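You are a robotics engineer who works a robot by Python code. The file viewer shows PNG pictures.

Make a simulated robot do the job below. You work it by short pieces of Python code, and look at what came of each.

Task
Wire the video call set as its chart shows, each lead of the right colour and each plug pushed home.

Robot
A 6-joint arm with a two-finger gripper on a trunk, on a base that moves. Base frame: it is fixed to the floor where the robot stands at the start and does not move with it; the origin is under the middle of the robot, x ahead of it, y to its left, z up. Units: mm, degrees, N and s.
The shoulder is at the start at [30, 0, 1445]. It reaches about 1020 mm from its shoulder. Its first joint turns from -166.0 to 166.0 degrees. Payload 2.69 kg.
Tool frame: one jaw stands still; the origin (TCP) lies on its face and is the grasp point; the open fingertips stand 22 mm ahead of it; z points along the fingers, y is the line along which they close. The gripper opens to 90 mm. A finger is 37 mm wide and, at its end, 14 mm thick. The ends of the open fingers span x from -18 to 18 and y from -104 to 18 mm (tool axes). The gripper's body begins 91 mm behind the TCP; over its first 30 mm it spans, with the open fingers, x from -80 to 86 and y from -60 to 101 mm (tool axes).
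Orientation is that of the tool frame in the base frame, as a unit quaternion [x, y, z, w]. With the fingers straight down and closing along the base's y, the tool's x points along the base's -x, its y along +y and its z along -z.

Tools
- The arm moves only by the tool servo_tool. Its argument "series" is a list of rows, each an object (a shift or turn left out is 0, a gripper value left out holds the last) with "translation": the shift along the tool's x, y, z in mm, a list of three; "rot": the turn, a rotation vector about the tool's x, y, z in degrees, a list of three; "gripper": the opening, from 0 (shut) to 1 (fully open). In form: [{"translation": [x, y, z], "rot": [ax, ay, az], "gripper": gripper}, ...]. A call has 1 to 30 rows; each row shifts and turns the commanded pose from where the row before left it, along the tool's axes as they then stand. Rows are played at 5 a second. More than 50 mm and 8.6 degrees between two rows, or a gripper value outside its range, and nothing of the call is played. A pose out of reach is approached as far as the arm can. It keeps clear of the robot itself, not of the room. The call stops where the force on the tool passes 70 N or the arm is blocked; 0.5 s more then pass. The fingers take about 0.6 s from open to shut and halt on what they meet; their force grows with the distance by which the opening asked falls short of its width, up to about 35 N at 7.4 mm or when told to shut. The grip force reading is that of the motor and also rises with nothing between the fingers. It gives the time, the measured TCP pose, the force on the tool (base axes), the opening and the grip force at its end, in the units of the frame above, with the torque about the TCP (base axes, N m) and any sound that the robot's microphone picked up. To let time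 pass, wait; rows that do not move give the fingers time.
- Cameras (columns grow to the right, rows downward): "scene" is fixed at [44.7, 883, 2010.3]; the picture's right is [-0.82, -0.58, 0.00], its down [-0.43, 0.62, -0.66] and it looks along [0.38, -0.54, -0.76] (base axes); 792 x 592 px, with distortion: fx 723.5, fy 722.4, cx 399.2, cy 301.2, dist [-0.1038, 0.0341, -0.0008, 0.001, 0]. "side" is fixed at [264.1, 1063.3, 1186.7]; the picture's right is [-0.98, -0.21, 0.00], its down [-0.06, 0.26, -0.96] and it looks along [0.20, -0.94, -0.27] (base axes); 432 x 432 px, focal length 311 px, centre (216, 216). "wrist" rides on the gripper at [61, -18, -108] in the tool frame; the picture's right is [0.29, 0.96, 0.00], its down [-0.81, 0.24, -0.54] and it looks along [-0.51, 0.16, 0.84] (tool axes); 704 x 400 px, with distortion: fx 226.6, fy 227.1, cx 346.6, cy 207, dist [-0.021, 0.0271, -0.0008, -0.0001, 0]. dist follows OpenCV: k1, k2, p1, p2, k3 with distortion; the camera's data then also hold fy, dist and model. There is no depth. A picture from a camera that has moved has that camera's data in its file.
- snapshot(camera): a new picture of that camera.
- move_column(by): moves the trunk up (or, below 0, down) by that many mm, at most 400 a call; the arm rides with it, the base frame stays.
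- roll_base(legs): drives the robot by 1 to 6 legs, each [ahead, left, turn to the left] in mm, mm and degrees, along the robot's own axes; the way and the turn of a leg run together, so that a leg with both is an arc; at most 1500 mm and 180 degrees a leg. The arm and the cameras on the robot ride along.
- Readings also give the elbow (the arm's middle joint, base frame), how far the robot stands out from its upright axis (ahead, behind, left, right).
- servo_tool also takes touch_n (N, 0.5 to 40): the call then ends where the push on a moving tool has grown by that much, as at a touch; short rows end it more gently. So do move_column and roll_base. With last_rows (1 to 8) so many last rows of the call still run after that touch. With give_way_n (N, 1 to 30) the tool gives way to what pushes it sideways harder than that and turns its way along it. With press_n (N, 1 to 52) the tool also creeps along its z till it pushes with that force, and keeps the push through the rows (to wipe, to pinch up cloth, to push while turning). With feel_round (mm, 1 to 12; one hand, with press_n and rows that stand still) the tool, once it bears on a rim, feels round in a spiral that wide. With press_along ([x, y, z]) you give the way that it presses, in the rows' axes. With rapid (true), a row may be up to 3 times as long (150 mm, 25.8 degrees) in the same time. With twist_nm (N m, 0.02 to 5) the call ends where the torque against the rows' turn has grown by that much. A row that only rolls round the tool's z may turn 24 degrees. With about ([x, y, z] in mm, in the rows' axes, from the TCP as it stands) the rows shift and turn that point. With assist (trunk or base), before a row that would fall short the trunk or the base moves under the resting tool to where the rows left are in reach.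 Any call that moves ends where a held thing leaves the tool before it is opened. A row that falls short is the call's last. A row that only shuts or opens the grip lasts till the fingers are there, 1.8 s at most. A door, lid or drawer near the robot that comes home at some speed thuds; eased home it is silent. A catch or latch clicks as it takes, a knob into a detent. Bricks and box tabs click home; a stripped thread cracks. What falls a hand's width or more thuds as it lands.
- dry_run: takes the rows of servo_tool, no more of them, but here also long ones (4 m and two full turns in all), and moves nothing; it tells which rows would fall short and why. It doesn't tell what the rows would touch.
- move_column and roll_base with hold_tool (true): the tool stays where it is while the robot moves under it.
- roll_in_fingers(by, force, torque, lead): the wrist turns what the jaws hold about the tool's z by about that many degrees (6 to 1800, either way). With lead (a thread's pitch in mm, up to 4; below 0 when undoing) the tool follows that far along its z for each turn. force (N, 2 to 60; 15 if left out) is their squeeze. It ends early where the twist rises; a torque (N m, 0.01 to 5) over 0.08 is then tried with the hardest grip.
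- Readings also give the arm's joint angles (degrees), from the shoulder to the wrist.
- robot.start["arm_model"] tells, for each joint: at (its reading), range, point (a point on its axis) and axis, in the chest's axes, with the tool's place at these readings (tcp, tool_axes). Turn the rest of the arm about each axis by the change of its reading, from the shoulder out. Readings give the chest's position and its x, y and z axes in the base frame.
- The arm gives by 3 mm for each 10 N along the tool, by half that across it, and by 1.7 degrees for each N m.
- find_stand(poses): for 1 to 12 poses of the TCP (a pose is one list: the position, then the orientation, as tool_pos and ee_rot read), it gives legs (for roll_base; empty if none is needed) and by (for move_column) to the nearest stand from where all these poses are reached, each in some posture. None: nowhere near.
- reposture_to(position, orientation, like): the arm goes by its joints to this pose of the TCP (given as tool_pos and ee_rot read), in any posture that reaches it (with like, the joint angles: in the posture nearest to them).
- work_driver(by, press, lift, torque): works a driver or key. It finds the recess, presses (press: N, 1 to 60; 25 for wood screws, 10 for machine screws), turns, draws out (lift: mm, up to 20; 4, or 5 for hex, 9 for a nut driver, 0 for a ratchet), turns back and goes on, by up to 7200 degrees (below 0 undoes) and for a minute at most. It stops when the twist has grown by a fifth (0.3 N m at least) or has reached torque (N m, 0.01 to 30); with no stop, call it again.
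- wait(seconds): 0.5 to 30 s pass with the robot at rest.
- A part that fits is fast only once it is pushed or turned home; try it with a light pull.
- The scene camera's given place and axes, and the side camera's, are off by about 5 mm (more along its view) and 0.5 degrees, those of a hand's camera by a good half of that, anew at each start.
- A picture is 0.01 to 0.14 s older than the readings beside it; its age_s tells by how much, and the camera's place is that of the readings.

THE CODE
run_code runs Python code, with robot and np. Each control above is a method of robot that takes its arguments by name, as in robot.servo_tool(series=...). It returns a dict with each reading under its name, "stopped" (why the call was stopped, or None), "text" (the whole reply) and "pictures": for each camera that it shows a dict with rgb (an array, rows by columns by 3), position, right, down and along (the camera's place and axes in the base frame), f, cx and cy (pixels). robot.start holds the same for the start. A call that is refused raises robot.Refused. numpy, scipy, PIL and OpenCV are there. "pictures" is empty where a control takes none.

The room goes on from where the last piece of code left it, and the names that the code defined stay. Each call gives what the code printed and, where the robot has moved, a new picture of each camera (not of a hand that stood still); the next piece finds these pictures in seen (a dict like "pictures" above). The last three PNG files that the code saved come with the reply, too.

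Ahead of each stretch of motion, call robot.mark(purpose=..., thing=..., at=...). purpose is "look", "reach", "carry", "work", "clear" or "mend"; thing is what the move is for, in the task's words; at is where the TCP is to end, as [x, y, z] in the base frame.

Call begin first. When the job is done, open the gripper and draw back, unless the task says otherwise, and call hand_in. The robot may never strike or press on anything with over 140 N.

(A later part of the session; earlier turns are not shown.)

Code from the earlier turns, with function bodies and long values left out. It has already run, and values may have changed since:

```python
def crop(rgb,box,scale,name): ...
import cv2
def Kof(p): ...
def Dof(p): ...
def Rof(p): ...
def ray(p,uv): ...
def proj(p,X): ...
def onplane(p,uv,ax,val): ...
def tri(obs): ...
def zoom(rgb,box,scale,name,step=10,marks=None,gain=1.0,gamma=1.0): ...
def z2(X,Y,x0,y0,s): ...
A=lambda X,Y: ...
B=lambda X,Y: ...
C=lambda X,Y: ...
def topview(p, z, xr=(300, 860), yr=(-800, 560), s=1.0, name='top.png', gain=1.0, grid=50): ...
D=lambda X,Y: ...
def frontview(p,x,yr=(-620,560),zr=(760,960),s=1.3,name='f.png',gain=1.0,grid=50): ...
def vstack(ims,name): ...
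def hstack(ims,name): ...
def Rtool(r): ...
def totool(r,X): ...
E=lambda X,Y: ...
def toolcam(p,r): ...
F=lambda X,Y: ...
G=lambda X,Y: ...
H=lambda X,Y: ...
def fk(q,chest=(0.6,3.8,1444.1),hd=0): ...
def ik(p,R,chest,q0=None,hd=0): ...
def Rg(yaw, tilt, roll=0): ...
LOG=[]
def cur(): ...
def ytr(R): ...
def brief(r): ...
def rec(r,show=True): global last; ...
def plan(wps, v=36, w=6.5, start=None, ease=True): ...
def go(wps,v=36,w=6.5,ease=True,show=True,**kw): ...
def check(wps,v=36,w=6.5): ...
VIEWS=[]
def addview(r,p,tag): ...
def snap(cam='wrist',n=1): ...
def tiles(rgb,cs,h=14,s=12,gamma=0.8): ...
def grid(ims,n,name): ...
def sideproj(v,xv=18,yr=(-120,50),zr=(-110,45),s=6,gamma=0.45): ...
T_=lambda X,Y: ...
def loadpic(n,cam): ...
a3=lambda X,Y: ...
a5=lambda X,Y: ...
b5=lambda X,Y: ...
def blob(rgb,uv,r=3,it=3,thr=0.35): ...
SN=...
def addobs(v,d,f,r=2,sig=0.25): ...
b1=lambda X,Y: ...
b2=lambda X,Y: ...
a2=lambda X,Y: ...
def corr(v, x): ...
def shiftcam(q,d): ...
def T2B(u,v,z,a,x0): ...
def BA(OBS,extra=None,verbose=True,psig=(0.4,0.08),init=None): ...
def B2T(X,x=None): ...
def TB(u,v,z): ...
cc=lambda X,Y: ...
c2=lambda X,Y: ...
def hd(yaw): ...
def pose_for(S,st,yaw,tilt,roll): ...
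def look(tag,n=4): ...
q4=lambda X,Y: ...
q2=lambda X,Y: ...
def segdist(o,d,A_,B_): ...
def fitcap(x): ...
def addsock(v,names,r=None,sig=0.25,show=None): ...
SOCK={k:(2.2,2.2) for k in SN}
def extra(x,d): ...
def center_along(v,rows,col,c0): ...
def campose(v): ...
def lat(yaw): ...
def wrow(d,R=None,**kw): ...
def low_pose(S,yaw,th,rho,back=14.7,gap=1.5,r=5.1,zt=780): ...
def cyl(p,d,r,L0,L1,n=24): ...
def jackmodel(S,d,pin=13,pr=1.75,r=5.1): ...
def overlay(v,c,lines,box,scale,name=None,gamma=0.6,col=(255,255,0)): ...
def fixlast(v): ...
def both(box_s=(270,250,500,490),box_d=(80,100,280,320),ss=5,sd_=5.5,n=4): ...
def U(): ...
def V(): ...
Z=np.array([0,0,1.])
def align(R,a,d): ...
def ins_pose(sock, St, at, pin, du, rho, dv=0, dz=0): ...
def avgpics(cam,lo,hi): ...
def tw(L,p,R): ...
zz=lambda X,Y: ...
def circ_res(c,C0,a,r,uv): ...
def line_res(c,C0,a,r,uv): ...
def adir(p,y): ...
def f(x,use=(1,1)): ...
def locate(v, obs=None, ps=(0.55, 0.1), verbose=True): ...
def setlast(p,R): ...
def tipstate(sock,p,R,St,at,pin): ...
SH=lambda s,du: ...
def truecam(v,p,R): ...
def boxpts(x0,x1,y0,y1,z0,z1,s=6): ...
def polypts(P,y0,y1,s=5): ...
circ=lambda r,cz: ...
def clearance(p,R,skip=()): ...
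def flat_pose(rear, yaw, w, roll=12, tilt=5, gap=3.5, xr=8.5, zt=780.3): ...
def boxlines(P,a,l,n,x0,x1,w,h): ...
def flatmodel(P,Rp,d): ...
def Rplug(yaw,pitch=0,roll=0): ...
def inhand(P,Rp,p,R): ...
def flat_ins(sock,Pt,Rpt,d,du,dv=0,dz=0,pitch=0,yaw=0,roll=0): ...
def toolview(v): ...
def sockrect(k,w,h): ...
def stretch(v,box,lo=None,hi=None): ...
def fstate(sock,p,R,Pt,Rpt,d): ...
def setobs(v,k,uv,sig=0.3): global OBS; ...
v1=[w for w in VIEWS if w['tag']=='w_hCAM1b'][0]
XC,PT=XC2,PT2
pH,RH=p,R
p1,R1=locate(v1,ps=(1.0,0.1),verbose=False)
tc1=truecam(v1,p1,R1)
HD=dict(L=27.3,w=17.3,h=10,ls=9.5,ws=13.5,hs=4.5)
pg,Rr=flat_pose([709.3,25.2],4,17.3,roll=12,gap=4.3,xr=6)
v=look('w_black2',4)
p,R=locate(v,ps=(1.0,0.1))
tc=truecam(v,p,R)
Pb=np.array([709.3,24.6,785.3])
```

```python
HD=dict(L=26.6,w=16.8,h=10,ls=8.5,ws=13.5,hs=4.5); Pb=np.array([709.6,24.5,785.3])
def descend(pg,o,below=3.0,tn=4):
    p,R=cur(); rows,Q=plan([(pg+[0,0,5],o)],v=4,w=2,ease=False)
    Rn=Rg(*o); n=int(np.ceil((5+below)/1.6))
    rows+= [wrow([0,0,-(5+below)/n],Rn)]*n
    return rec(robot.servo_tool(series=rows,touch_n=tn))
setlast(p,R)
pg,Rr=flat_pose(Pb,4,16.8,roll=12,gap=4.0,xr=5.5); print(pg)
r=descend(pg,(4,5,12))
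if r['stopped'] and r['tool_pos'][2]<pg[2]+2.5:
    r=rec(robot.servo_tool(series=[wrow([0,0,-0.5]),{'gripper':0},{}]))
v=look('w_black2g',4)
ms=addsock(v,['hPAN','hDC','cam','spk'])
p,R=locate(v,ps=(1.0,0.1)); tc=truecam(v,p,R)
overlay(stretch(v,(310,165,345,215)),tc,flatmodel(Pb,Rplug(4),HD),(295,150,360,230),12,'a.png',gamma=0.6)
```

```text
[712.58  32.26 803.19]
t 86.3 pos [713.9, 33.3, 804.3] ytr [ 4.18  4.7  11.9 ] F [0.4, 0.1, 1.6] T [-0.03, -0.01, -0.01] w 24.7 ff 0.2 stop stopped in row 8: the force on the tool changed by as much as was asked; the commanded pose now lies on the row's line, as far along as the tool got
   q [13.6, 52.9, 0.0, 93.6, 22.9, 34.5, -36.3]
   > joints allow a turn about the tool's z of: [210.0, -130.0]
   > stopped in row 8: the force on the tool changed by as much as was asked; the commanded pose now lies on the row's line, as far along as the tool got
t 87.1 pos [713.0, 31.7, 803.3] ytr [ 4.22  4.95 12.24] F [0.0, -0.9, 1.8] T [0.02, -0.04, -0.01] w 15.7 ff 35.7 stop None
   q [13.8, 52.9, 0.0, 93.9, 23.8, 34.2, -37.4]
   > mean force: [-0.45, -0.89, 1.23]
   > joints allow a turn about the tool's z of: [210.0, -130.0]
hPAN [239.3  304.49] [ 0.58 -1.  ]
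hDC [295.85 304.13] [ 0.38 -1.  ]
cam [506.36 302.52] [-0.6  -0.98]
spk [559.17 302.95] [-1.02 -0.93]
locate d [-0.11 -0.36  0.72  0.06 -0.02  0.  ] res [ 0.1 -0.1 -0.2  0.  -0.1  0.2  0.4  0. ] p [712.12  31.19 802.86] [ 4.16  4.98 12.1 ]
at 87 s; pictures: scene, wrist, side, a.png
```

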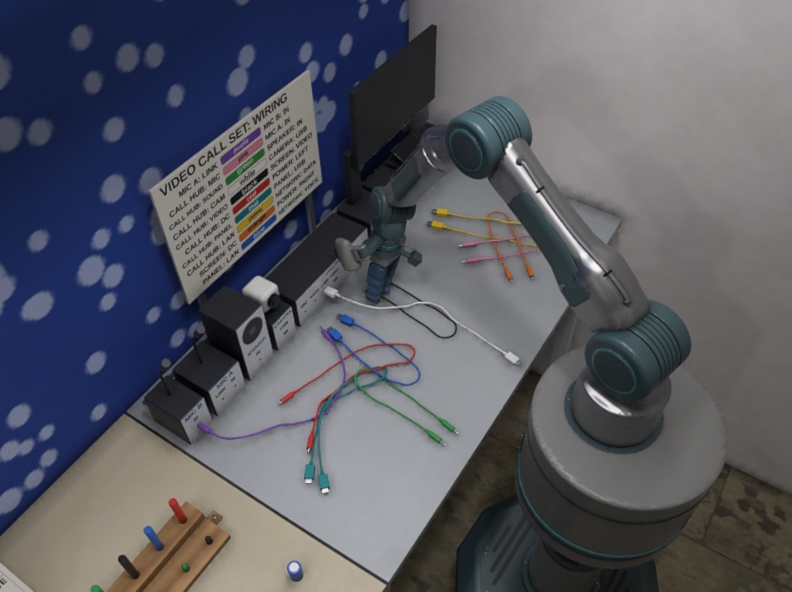

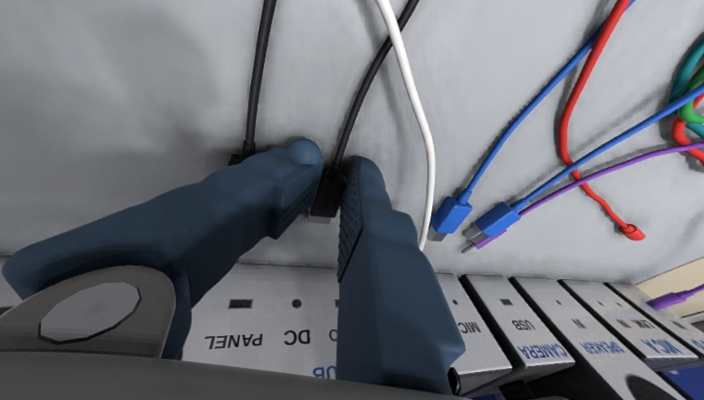

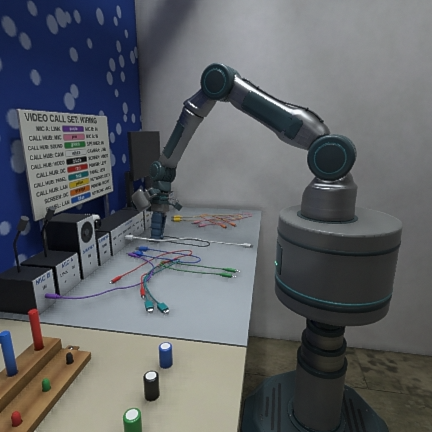

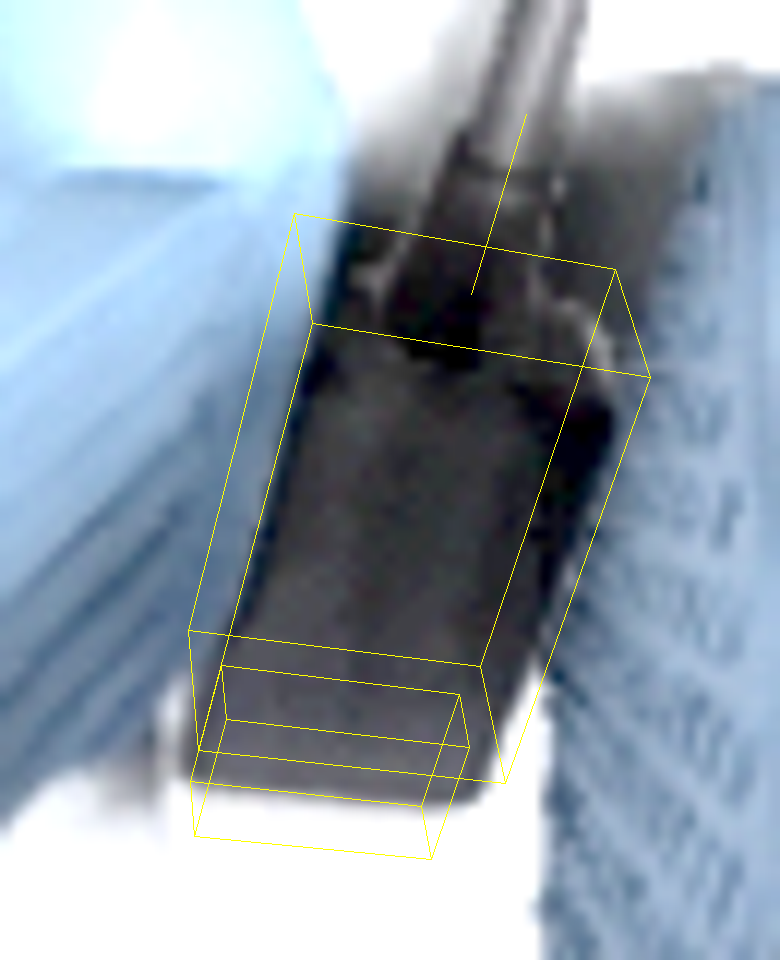

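```python
Pt,Rpt=inhand(Pb+[1.1,-0.3,0.6],Rplug(4,0,-1),p,R); print(Pt)
setlast(p,R)
pi,oi=flat_ins('hVID',Pt,Rpt,HD,-7); print(pi,oi)
robot.mark(purpose='carry',thing='black plug to CALL HUB: VIDEO',at=pi.tolist())
r=go([(p+[2,3,16],None),(pi-16*U()+[0,-3,0],oi),(pi,oi)],v=16)
SOCK['hVID']=(7,2.6); SOCK['sVID']=(7,2.6)
v=look('w_hVID1',6)
ms=addsock(v,['hVID','cam','spk'])
p,R=locate(v,ps=(1.0,0.1)); tc=truecam(v,p,R); box=(298,162,358,242); vs=stretch(v,(305,195,335,235))
hstack([overlay(vs,tc,flatmodel(p+R@Pt,R@Rpt,HD)+sockrect('hVID',14.8,5.5),box,12,gamma=1),overlay(vs,tc,[],box,12,gamma=0.7)],'a.png')
print(fstate('hVID',p,R,Pt,Rpt,HD))
```

```text
[  3.23 -10.27  14.92]
[760.98  65.13 831.65] [ 2.61  4.98 13.1 ]
t 88.9 pos [762.7, 66.6, 830.8] ytr [ 2.75  4.93 12.98] F [-0.6, -0.7, -0.5] T [0.01, 0.03, 0.01] w 15.7 ff 34.7 stop None
   q [9.9, 53.9, 0.0, 85.4, 21.4, 40.4, -28.4]
   > joints allow a turn about the tool's z of: [200.0, -140.0]
   rows 7 err [ 1.72  1.47 -0.85] [ 0.14 -0.05 -0.12]
hVID [316.75 226.05] [-0.86  1.15]
cam [500.65 240.84] [0.09 0.67]
spk [557.61 245.54] [0.25 0.59]
locate d [-0.26  0.62 -0.86  0.02  0.02 -0.03] res [ 0.2 -0.2 -0.2  0.2 -0.   0.1] p [761.08  66.23 831.14] [ 2.72  4.97 12.92]
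(array([-6.84,  1.11, -0.49]), array([ 0.11,  0.02, -0.18]))
at 89 s; pictures: scene, wrist, side, a.png
```

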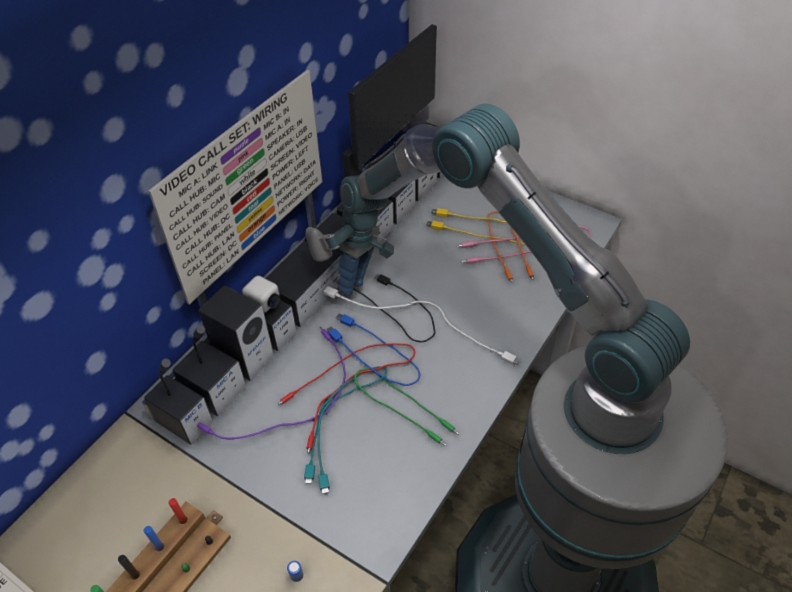

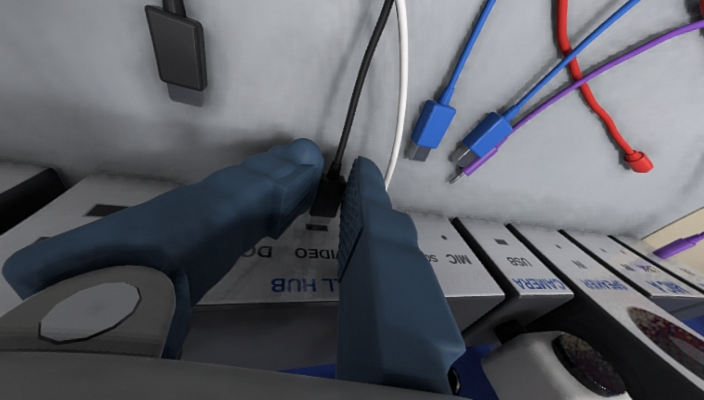

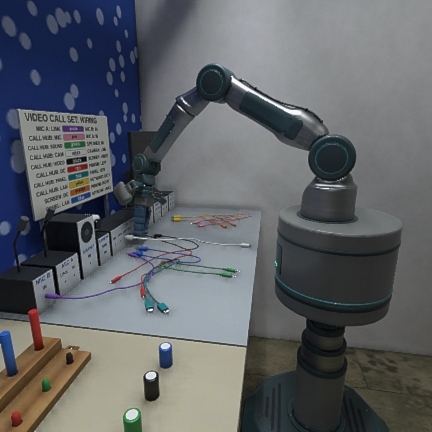

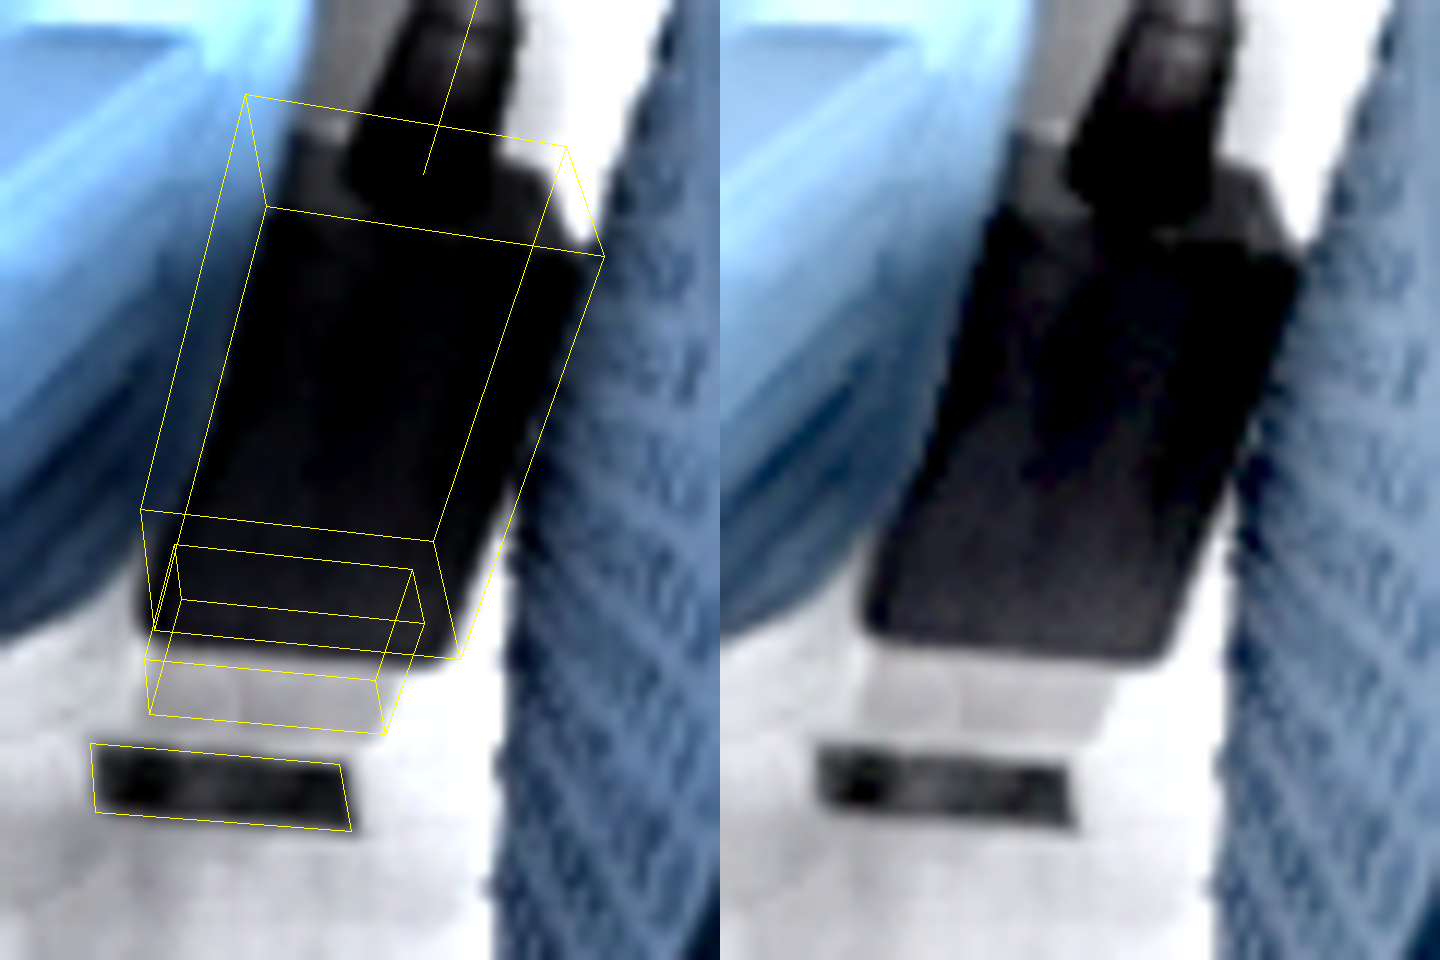

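```python
def press(R,n=16,fr=2.5):
    return rec(robot.servo_tool(series=[{}]*10,press_n=n,feel_round=fr,press_along=(R.T@U()).tolist()))
Pt=Pt+Rpt@np.array([0.5,-0.45,0.4]); print(fstate('hVID',p,R,Pt,Rpt,HD)); t,_=fstate('hVID',p,R,Pt,Rpt,HD)
setlast(p,R)
robot.mark(purpose='work',thing='push black plug into CALL HUB: VIDEO',at=(p+(8-t[0])*U()).tolist())
r=rec(robot.servo_tool(series=[wrow((-2.5-t[0])*U()-t[1]*V()-t[2]*Z,R)]))
r=press(R)
v=look('w_hVID2',4)
ms=addsock(v,['cam','spk']); 
zoom(v['rgb'],(280,140,380,260),8,'a.png',gamma=0.6)
p,R=locate(v,ps=(1.0,0.1)); print(fstate('hVID',p,R,Pt,Rpt,HD))
```

```text
(array([-6.34,  0.66, -0.09]), array([ 0.11,  0.02, -0.18]))
t 89.6 pos [765.0, 66.6, 830.6] ytr [ 2.78  5.17 12.99] F [-0.1, -1.2, 0.1] T [-0.01, -0.01, 0.01] w 15.7 ff 35.2 stop None
   q [9.9, 54.2, 0.0, 84.7, 21.3, 40.7, -28.2]
   > joints allow a turn about the tool's z of: [200.0, -140.0]
t 93.1 pos [775.8, 67.2, 833.4] ytr [ 1.79  2.51 13.06] F [-3.2, 0.0, 0.9] T [0.0, -0.03, 0.02] w 15.7 ff 35.2 stop stopped in row 10: it sank and bears again, or is held from two sides; the commanded pose is now the measured one
   q [9.5, 56.3, 0.0, 79.6, 18.7, 45.7, -24.3]
   > mean force: [-7.41, 0.06, 1.36]
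   > joints allow a turn about the tool's z of: [190.0, -140.0]
   > the tool went since the first touch: [7.5, 0.1, 1.4]
   > heard: snap
   > stopped in row 10: it sank and bears again, or is held from two sides; the commanded pose is now the measured one
cam [510.99 231.  ] [-0.16 -0.74]
spk [569.28 236.49] [ 0.06 -0.63]
locate d [ 0.39  0.23  0.34  0.   -0.01 -0.02] res [ 0.3  0.2 -0.3 -0. ] p [775.44  66.81 832.53] [ 1.86  2.4  13.13]
(array([ 7.24,  0.53, -0.18]), array([-0.17,  2.51,  0.04]))
at 93 s; pictures: scene, wrist, side, a.png
```

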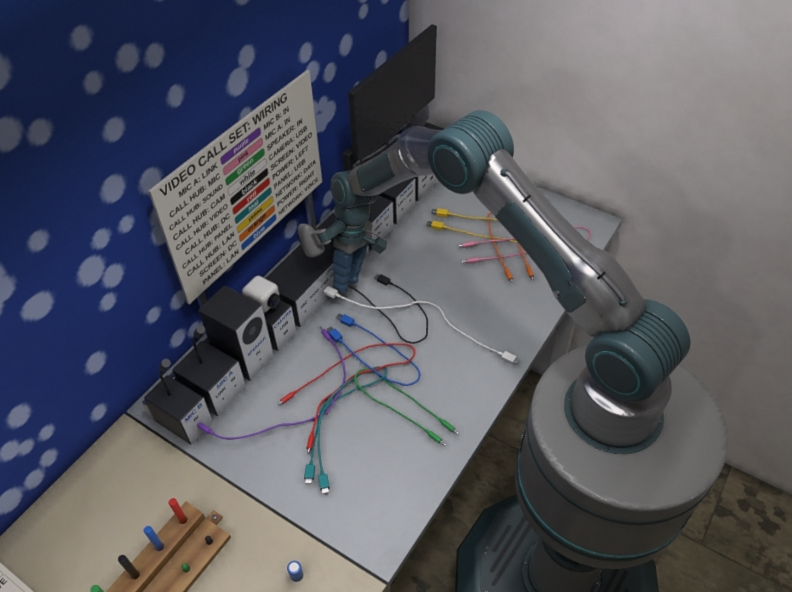

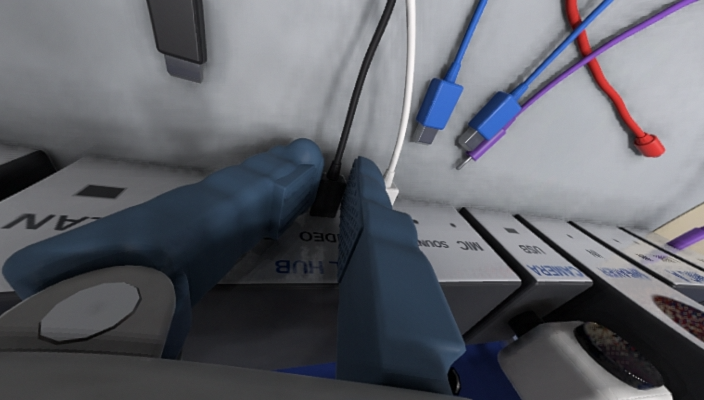

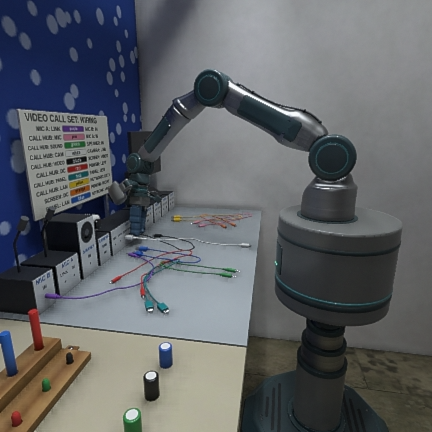

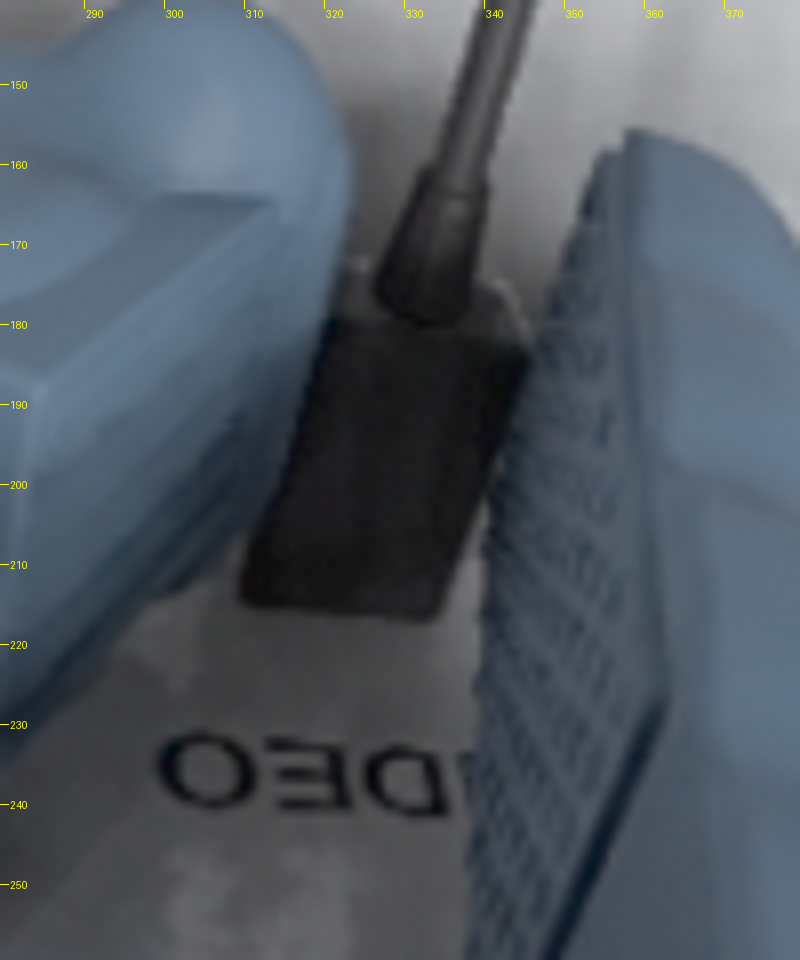

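```python
def tug(R,d=2.7,what=''):
    p=cur()[0]; robot.mark(purpose='work',thing='light pull on '+what,at=p.tolist())
    return rec(robot.servo_tool(series=[wrow(-d/2*U(),R)]*2+[{},{},{}]))
setlast(p,R)
r=tug(R,2.6,'black plug in CALL HUB: VIDEO')
v2=look('w_hVID3',4)
ms=addsock(v2,['cam','spk']); p,R=locate(v2,ps=(1.0,0.1)); print(fstate('hVID',p,R,Pt,Rpt,HD))
def shiftpx(va,vb,box):
    a=va['rgb'][box[1]:box[3],box[0]:box[2]].mean(2).astype(np.float32); b=vb['rgb'][box[1]:box[3],box[0]:box[2]].mean(2).astype(np.float32)
    W=np.eye(2,3,dtype=np.float32); cv2.findTransformECC(a,b,W,cv2.MOTION_TRANSLATION,(cv2.TERM_CRITERIA_COUNT|cv2.TERM_CRITERIA_EPS,50,1e-5),None,1); return W[:,2]
print('text shift',shiftpx(v,v2,(296,226,336,246)))
vb=[w for w in VIEWS if w['tag']=='w_hVID1'][0]; pb,Rb=locate(vb,ps=(1.0,0.1),verbose=False)
Pb=np.array([713.4,-22.3,785.3])
overlay(vb,truecam(vb,pb,Rb),flatmodel(Pb,Rplug(4),HD),(130,0,230,120),8,'a.png',gamma=0.6)
```

```text
t 94.1 pos [775.7, 67.2, 833.3] ytr [ 1.93  2.76 13.05] F [4.7, -0.9, 0.4] T [0.01, -0.11, 0.03] w 15.7 ff 34.7 stop None
   q [9.6, 55.9, 0.0, 80.2, 19.0, 45.0, -24.7]
   > mean force: [4.34, 0.51, 0.59]
   > joints allow a turn about the tool's z of: [190.0, -140.0]
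cam [510.83 229.81] [0.09 0.66]
spk [569.32 235.35] [0.12 0.79]
locate d [-0.33 -0.04 -0.36 -0.02  0.01  0.02] res [ 0.   0.1 -0.  -0.3] p [774.52  66.17 833.04] [ 1.8   2.76 13.  ]
(array([ 6.38, -0.2 ,  0.54]), array([-0.31,  2.17, -0.09]))
text shift [-0.11  0.17]
at 94 s; pictures: scene, wrist, side, a.png
```

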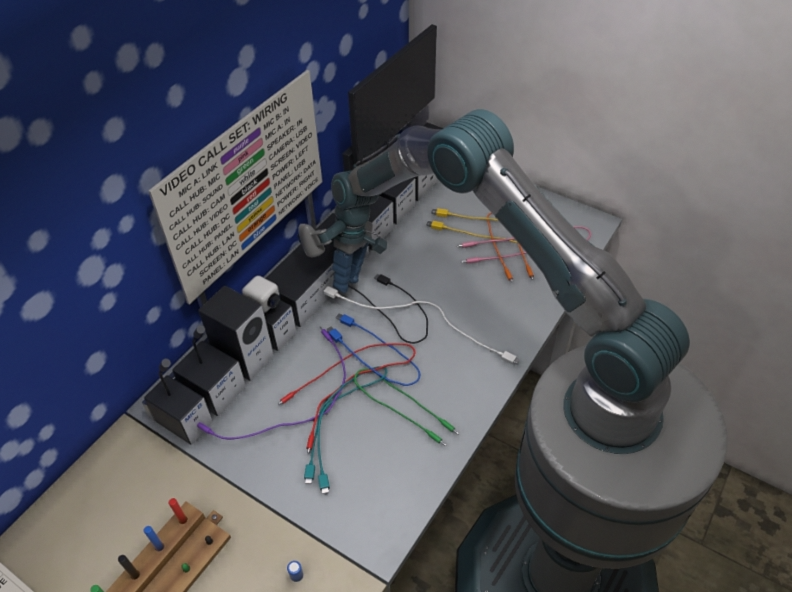

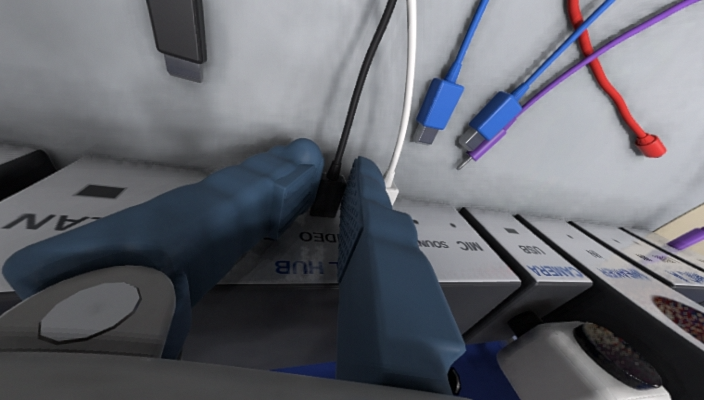

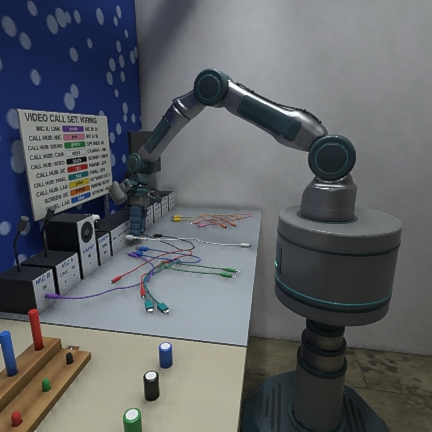

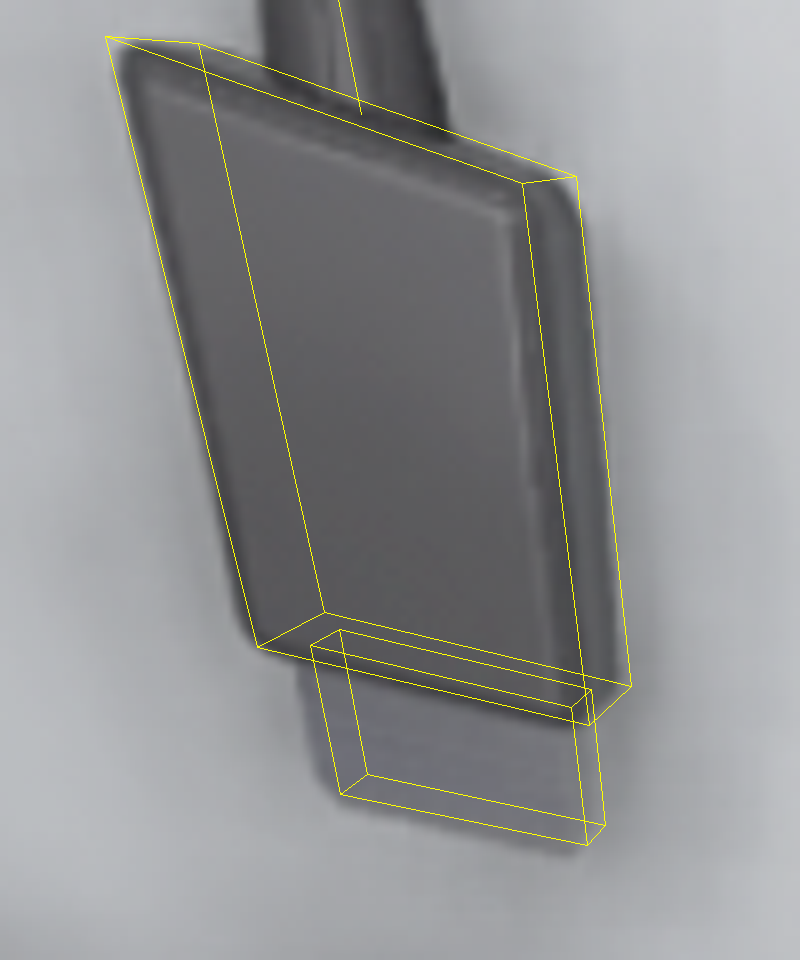

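```python
def release(R,what,op=25,fw=1.5):
    p=cur()[0]; robot.mark(purpose='clear',thing=what,at=(p+[-5,0,25]).tolist())
    return rec(robot.servo_tool(series=[wrow(fw*U(),R),{'gripper':op/90}]))
setlast(p,R)
r=release(R,'black plug in CALL HUB: VIDEO')
Pb=np.array([713.7,-22.3,785.3]); yb=2.7
pg,Rr=flat_pose(Pb,yb,16.8,roll=12,gap=4.0,xr=6.5); print(pg)
p,R=cur()
robot.mark(purpose='reach',thing='other black plug',at=pg.tolist())
r=go([(p+[-2,0,20],None),(p+[-28,-30,24],(3,4,12)),(pg+[0,0,28],(yb,5,12)),(pg+[0,0,15],(yb,5,12))],v=22)
v=look('w_black1',4)
c=corr(v,XC)
for k in SN: 
    uv=proj(c,PT[k]); 
    if 0<uv[0]<704: print(k,uv.round())
overlay(stretch(v,(300,150,345,205)),c,flatmodel(Pb,Rplug(yb),HD),(295,140,355,215),12,'a.png',gamma=0.6)
```

```text
t 95.0 pos [774.7, 67.2, 832.2] ytr [ 1.93  2.76 13.17] F [0.6, -0.3, -0.9] T [0.02, 0.0, 0.04] w 24.8 ff 0.0 stop None
   q [9.5, 56.0, 0.0, 80.3, 19.1, 45.0, -24.7]
   > joints allow a turn about the tool's z of: [190.0, -140.0]
[717.86 -14.56 803.19]
t 98.0 pos [717.4, -12.8, 821.0] ytr [ 2.63  4.3  11.74] F [-0.3, 0.4, -0.5] T [0.02, 0.01, 0.02] w 24.8 ff 0.1 stop None
   q [17.7, 52.6, 0.0, 90.6, 20.6, 38.3, -36.3]
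   > joints allow a turn about the tool's z of: [210.0, -130.0]
   rows 9 err [-0.46  1.76  2.81] [-0.07 -0.7  -0.26]
micB [672. 292.]
link [638. 290.]
micA [620. 289.]
spk [580. 287.]
cam [531. 285.]
hMIC [485. 284.]
hSND [458. 284.]
hCAM [427. 283.]
hVID [392. 283.]
hDC [353. 282.]
hPAN [309. 282.]
hLAN [260. 281.]
sVID [150. 279.]
sDC [ 64. 280.]
at 98 s; pictures: scene, wrist, side, a.png
```

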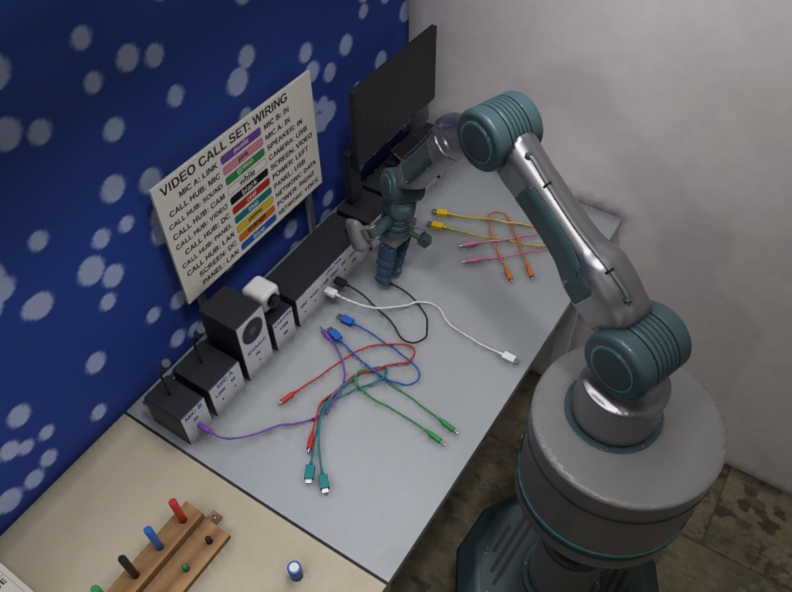

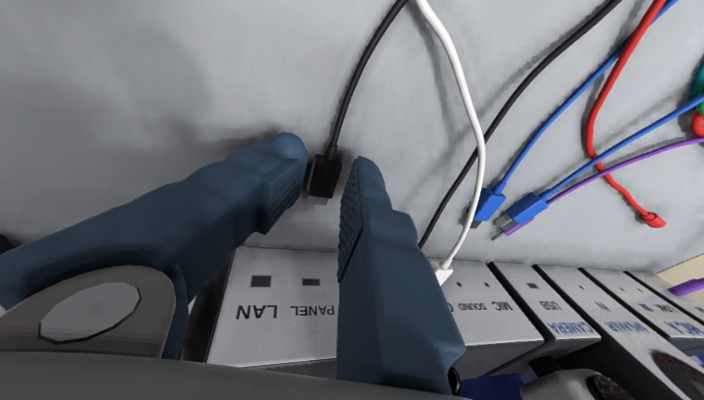

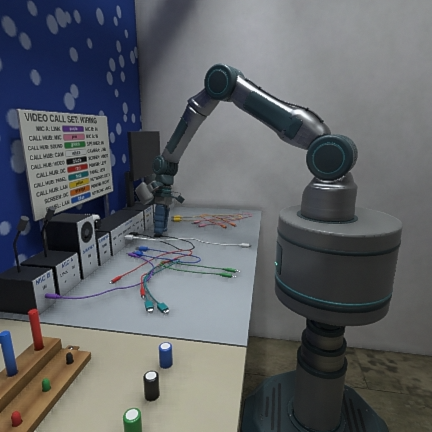

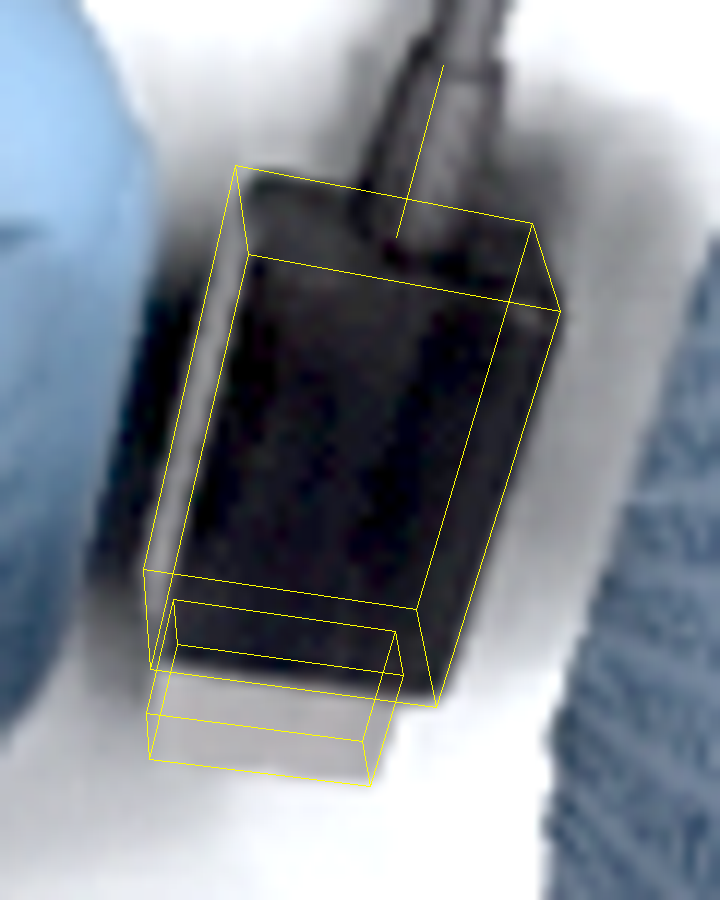

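```python
SOCK['hLAN']=SOCK['pLAN']=SOCK['DATA']=SOCK['VOICE']=(6.2,4.3)
ms=addsock(v,['hLAN','hPAN','hMIC','cam'])
p,R=locate(v,ps=(1.0,0.1)); tc=truecam(v,p,R)
# re-anchor the plug estimate in the located camera
def reanchor(P,c_old,c_new): return onplane(c_new,proj(c_old,P),2,P[2])
Pb=reanchor(Pb+[0,0.6,0],c,tc); print(Pb)
setlast(p,R)
pg,Rr=flat_pose(Pb,yb,16.8,roll=12,gap=4.0,xr=6.5); print(pg)
r=descend(pg,(yb,5,12))
if r['stopped'] and r['tool_pos'][2]<pg[2]+2.5:
    r=rec(robot.servo_tool(series=[wrow([0,0,-0.5]),{'gripper':0},{}]))
v=look('w_black1g',4)
ms=addsock(v,['hLAN','hPAN','cam'])
p,R=locate(v,ps=(1.0,0.1)); tc=truecam(v,p,R)
overlay(stretch(v,(310,165,345,225)),tc,flatmodel(Pb,Rplug(yb),HD),(295,150,360,230),12,'a.png',gamma=0.6)
```

```text
hLAN [259.54 280.72] [0.94 0.15]
hPAN [309.19 281.64] [1.11 0.03]
hMIC [485.2  284.31] [ 1.18 -0.01]
cam [530.91 285.29] [ 1.06 -0.05]
locate d [ 0.5  -0.6  -0.37  0.    0.   -0.03] res [ 0.3 -0.2 -0.3  0.2 -0.3  0.   0.2  0.1] p [717.16 -14.37 819.64] [ 2.69  4.36 11.81]
[714.04 -22.43 785.3 ]
[718.2  -14.69 803.19]
t 100.1 pos [718.7, -15.4, 803.8] ytr [ 2.4   5.32 11.85] F [1.3, 0.2, 1.9] T [-0.08, 0.0, 0.03] w 24.8 ff 0.1 stop stopped in row 8: the force on the tool changed by as much as was asked; the commanded pose now lies on the row's line, as far along as the tool got
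   q [17.9, 54.2, 0.0, 90.5, 22.5, 36.1, -38.0]
   > joints allow a turn about the tool's z of: [210.0, -130.0]
   > stopped in row 8: the force on the tool changed by as much as was asked; the commanded pose now lies on the row's line, as far along as the tool got
t 101.0 pos [718.2, -15.4, 803.5] ytr [ 2.4   5.32 11.85] F [0.8, 0.3, 1.0] T [0.04, -0.01, 0.0] w 16.1 ff 34.4 stop None
   q [17.9, 54.2, 0.0, 90.7, 22.7, 36.1, -38.2]
   > mean force: [0.01, 0.4, 0.25]
   > joints allow a turn about the tool's z of: [210.0, -130.0]
hLAN [261.5 297.8] [-1.84  1.69]
hPAN [314.31 297.16] [-0.81  1.61]
cam [546.23 294.34] [0.15 1.24]
locate d [ 0.06  0.73 -1.16  0.01  0.03  0.05] res [ 1.1  0.1 -1.1 -0.1  0.2 -0.2] p [718.7  -14.63 803.11] [ 2.38  5.41 11.96]
at 101 s; pictures: scene, wrist, side, a.png
```

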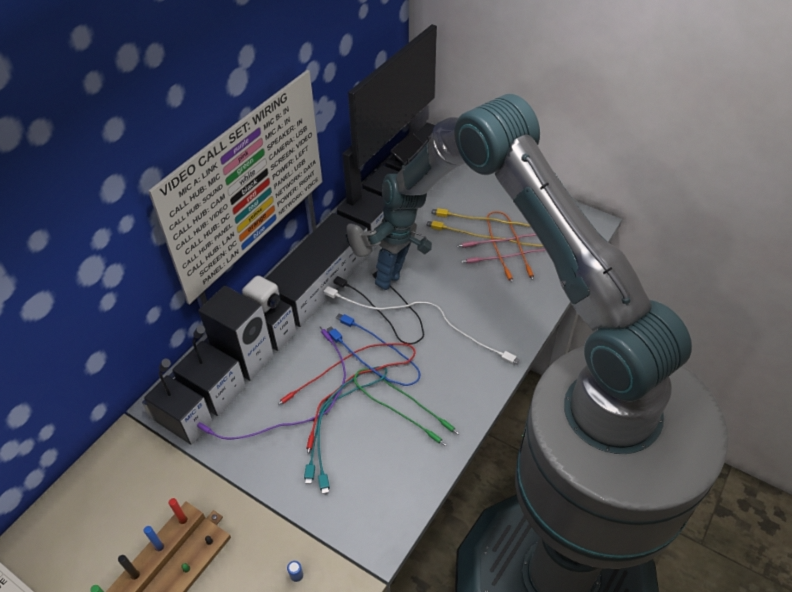

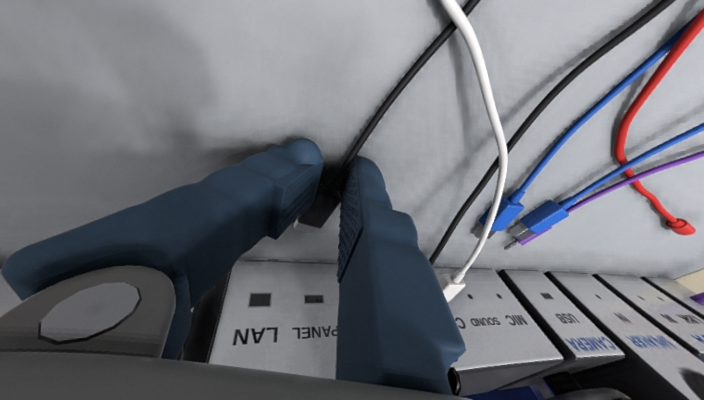

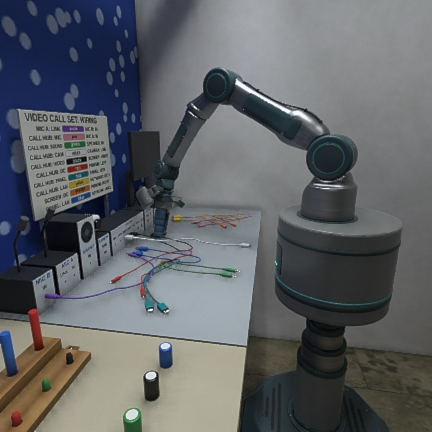

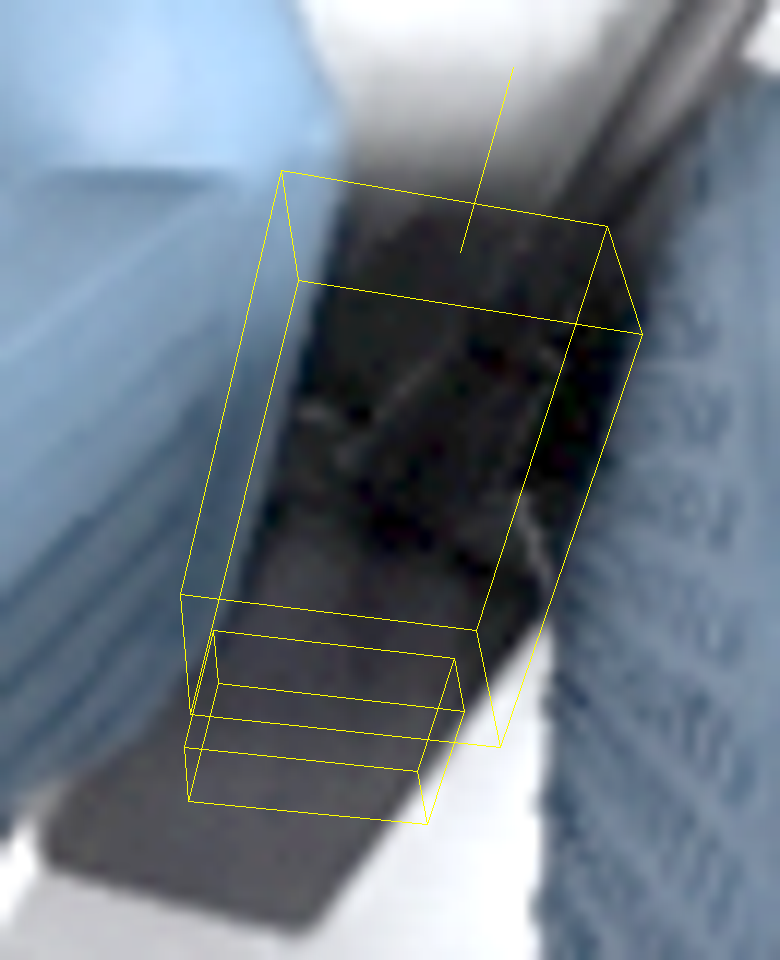

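```python
zoom(stretch(v,(290,165,345,235))['rgb'],(270,120,390,250),8,'a.png',gamma=0.6)
vs=stretch(v,(290,165,345,235))
topview(dict(tc,rgb=(255*(vs['rgb']/255.)**0.6).astype(np.uint8)),790,xr=(680,770),yr=(-60,20),s=11,name='b.png',grid=10)
for r_ in LOG[-2:]: print(r_['text'])
```

```text
clock: 100.1
tool_pos: [718.7, -15.4, 803.8]
ee_rot: [-0.016, 0.993, 0.104, 0.044]
wrist_force: [1.3, 0.2, 1.9]
wrist_torque: [-0.08, 0.0, 0.03]
width: 24.8
finger_force: 0.1
joint angles: [17.9, 54.2, 0.0, 90.5, 22.5, 36.1, -38.0]
elbow: [459.7, 10.6, 1319.7]
joints allow a turn about the tool's z of: [210.0, -130.0]
trunk travel left (down, up): [-185.0, 355.0]
robot x, y, heading: [92.4, 118.9, 0.0]
stands out: [706.0, 270.0, 270.0, 270.0]
chest position: [96.9, 118.1, 1116.6]
chest axes: [[1.0, 0.0017, -0.0035], [-0.0017, 1.0, 0.001], [0.0036, -0.001, 1.0]]
stopped in row 8: the force on the tool changed by as much as was asked; the commanded pose now lies on the row's line, as far along as the tool got
clock: 101.0
tool_pos: [718.2, -15.4, 803.5]
ee_rot: [-0.016, 0.993, 0.104, 0.044]
wrist_force: [0.8, 0.3, 1.0]
mean force: [0.01, 0.4, 0.25]
wrist_torque: [0.04, -0.01, 0.0]
width: 16.1
finger_force: 34.4
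joint angles: [17.9, 54.2, 0.0, 90.7, 22.7, 36.1, -38.2]
elbow: [459.7, 10.6, 1319.7]
joints allow a turn about the tool's z of: [210.0, -130.0]
trunk travel left (down, up): [-185.0, 355.0]
robot x, y, heading: [92.4, 118.9, 0.0]
stands out: [705.0, 270.0, 270.0, 270.0]
chest position: [96.9, 118.2, 1116.6]
chest axes: [[1.0, 0.0017, -0.0036], [-0.0017, 1.0, 0.0009], [0.0036, -0.0009, 1.0]]
at 101 s; pictures: a.png, b.png
```

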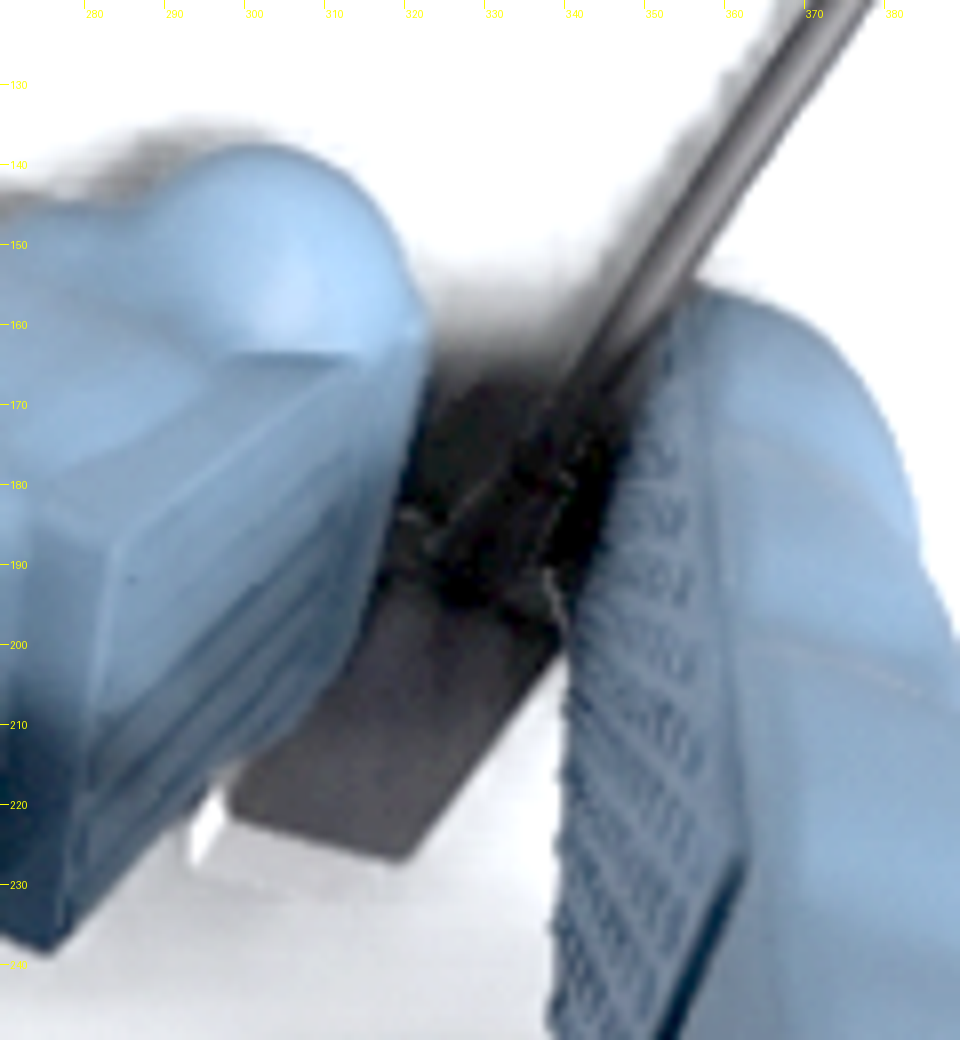

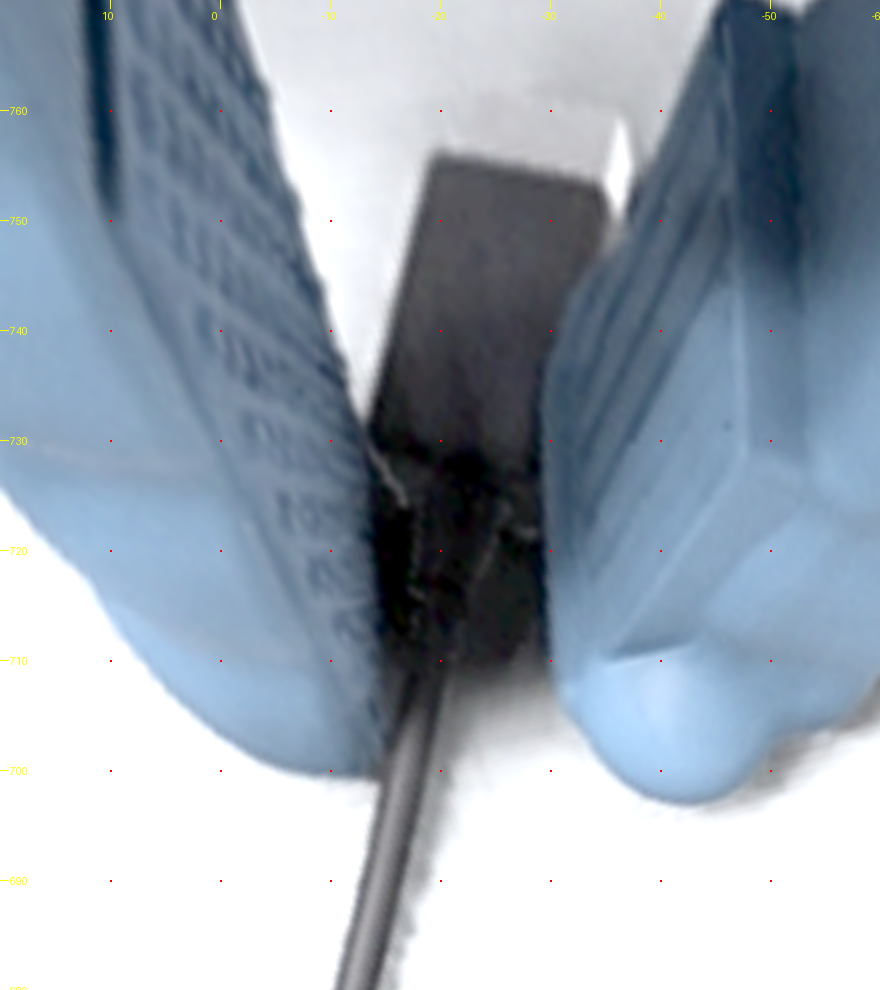

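```python
setlast(p,R)
robot.mark(purpose='mend',thing='other black plug: grip anew',at=[733,-15,803])
r=rec(robot.servo_tool(series=[wrow([0,0,1.5],R,gripper=26/90),{}]))
v=look('w_black1h',4)
ms=addsock(v,['hLAN','hPAN','cam'])
p,R=locate(v,ps=(1.0,0.1)); tc=truecam(v,p,R)
vs=stretch(v,(290,165,345,235))
topview(dict(tc,rgb=(255*(vs['rgb']/255.)**0.6).astype(np.uint8)),790,xr=(680,770),yr=(-60,20),s=11,name='b.png',grid=10)
```

```text
t 101.7 pos [718.5, -14.4, 805.3] ytr [ 2.42  5.33 12.19] F [0.2, 0.0, -0.8] T [0.02, 0.03, 0.01] w 25.9 ff 0.1 stop None
   q [17.9, 54.1, 0.0, 90.6, 22.7, 36.4, -38.2]
   > joints allow a turn about the tool's z of: [210.0, -130.0]
hLAN [261.54 297.44] [-1.1  -0.08]
hPAN [313.72 296.75] [ 0.06 -0.03]
cam [543.35 293.61] [1.5  0.03]
locate d [ 1.47  0.6  -0.79 -0.01 -0.    0.  ] res [ 1.3  0.2 -1.2 -0.  -0.1 -0. ] p [718.42 -14.94 804.96] [ 2.33  5.34 12.06]
at 102 s; pictures: scene, wrist, side, b.png
```

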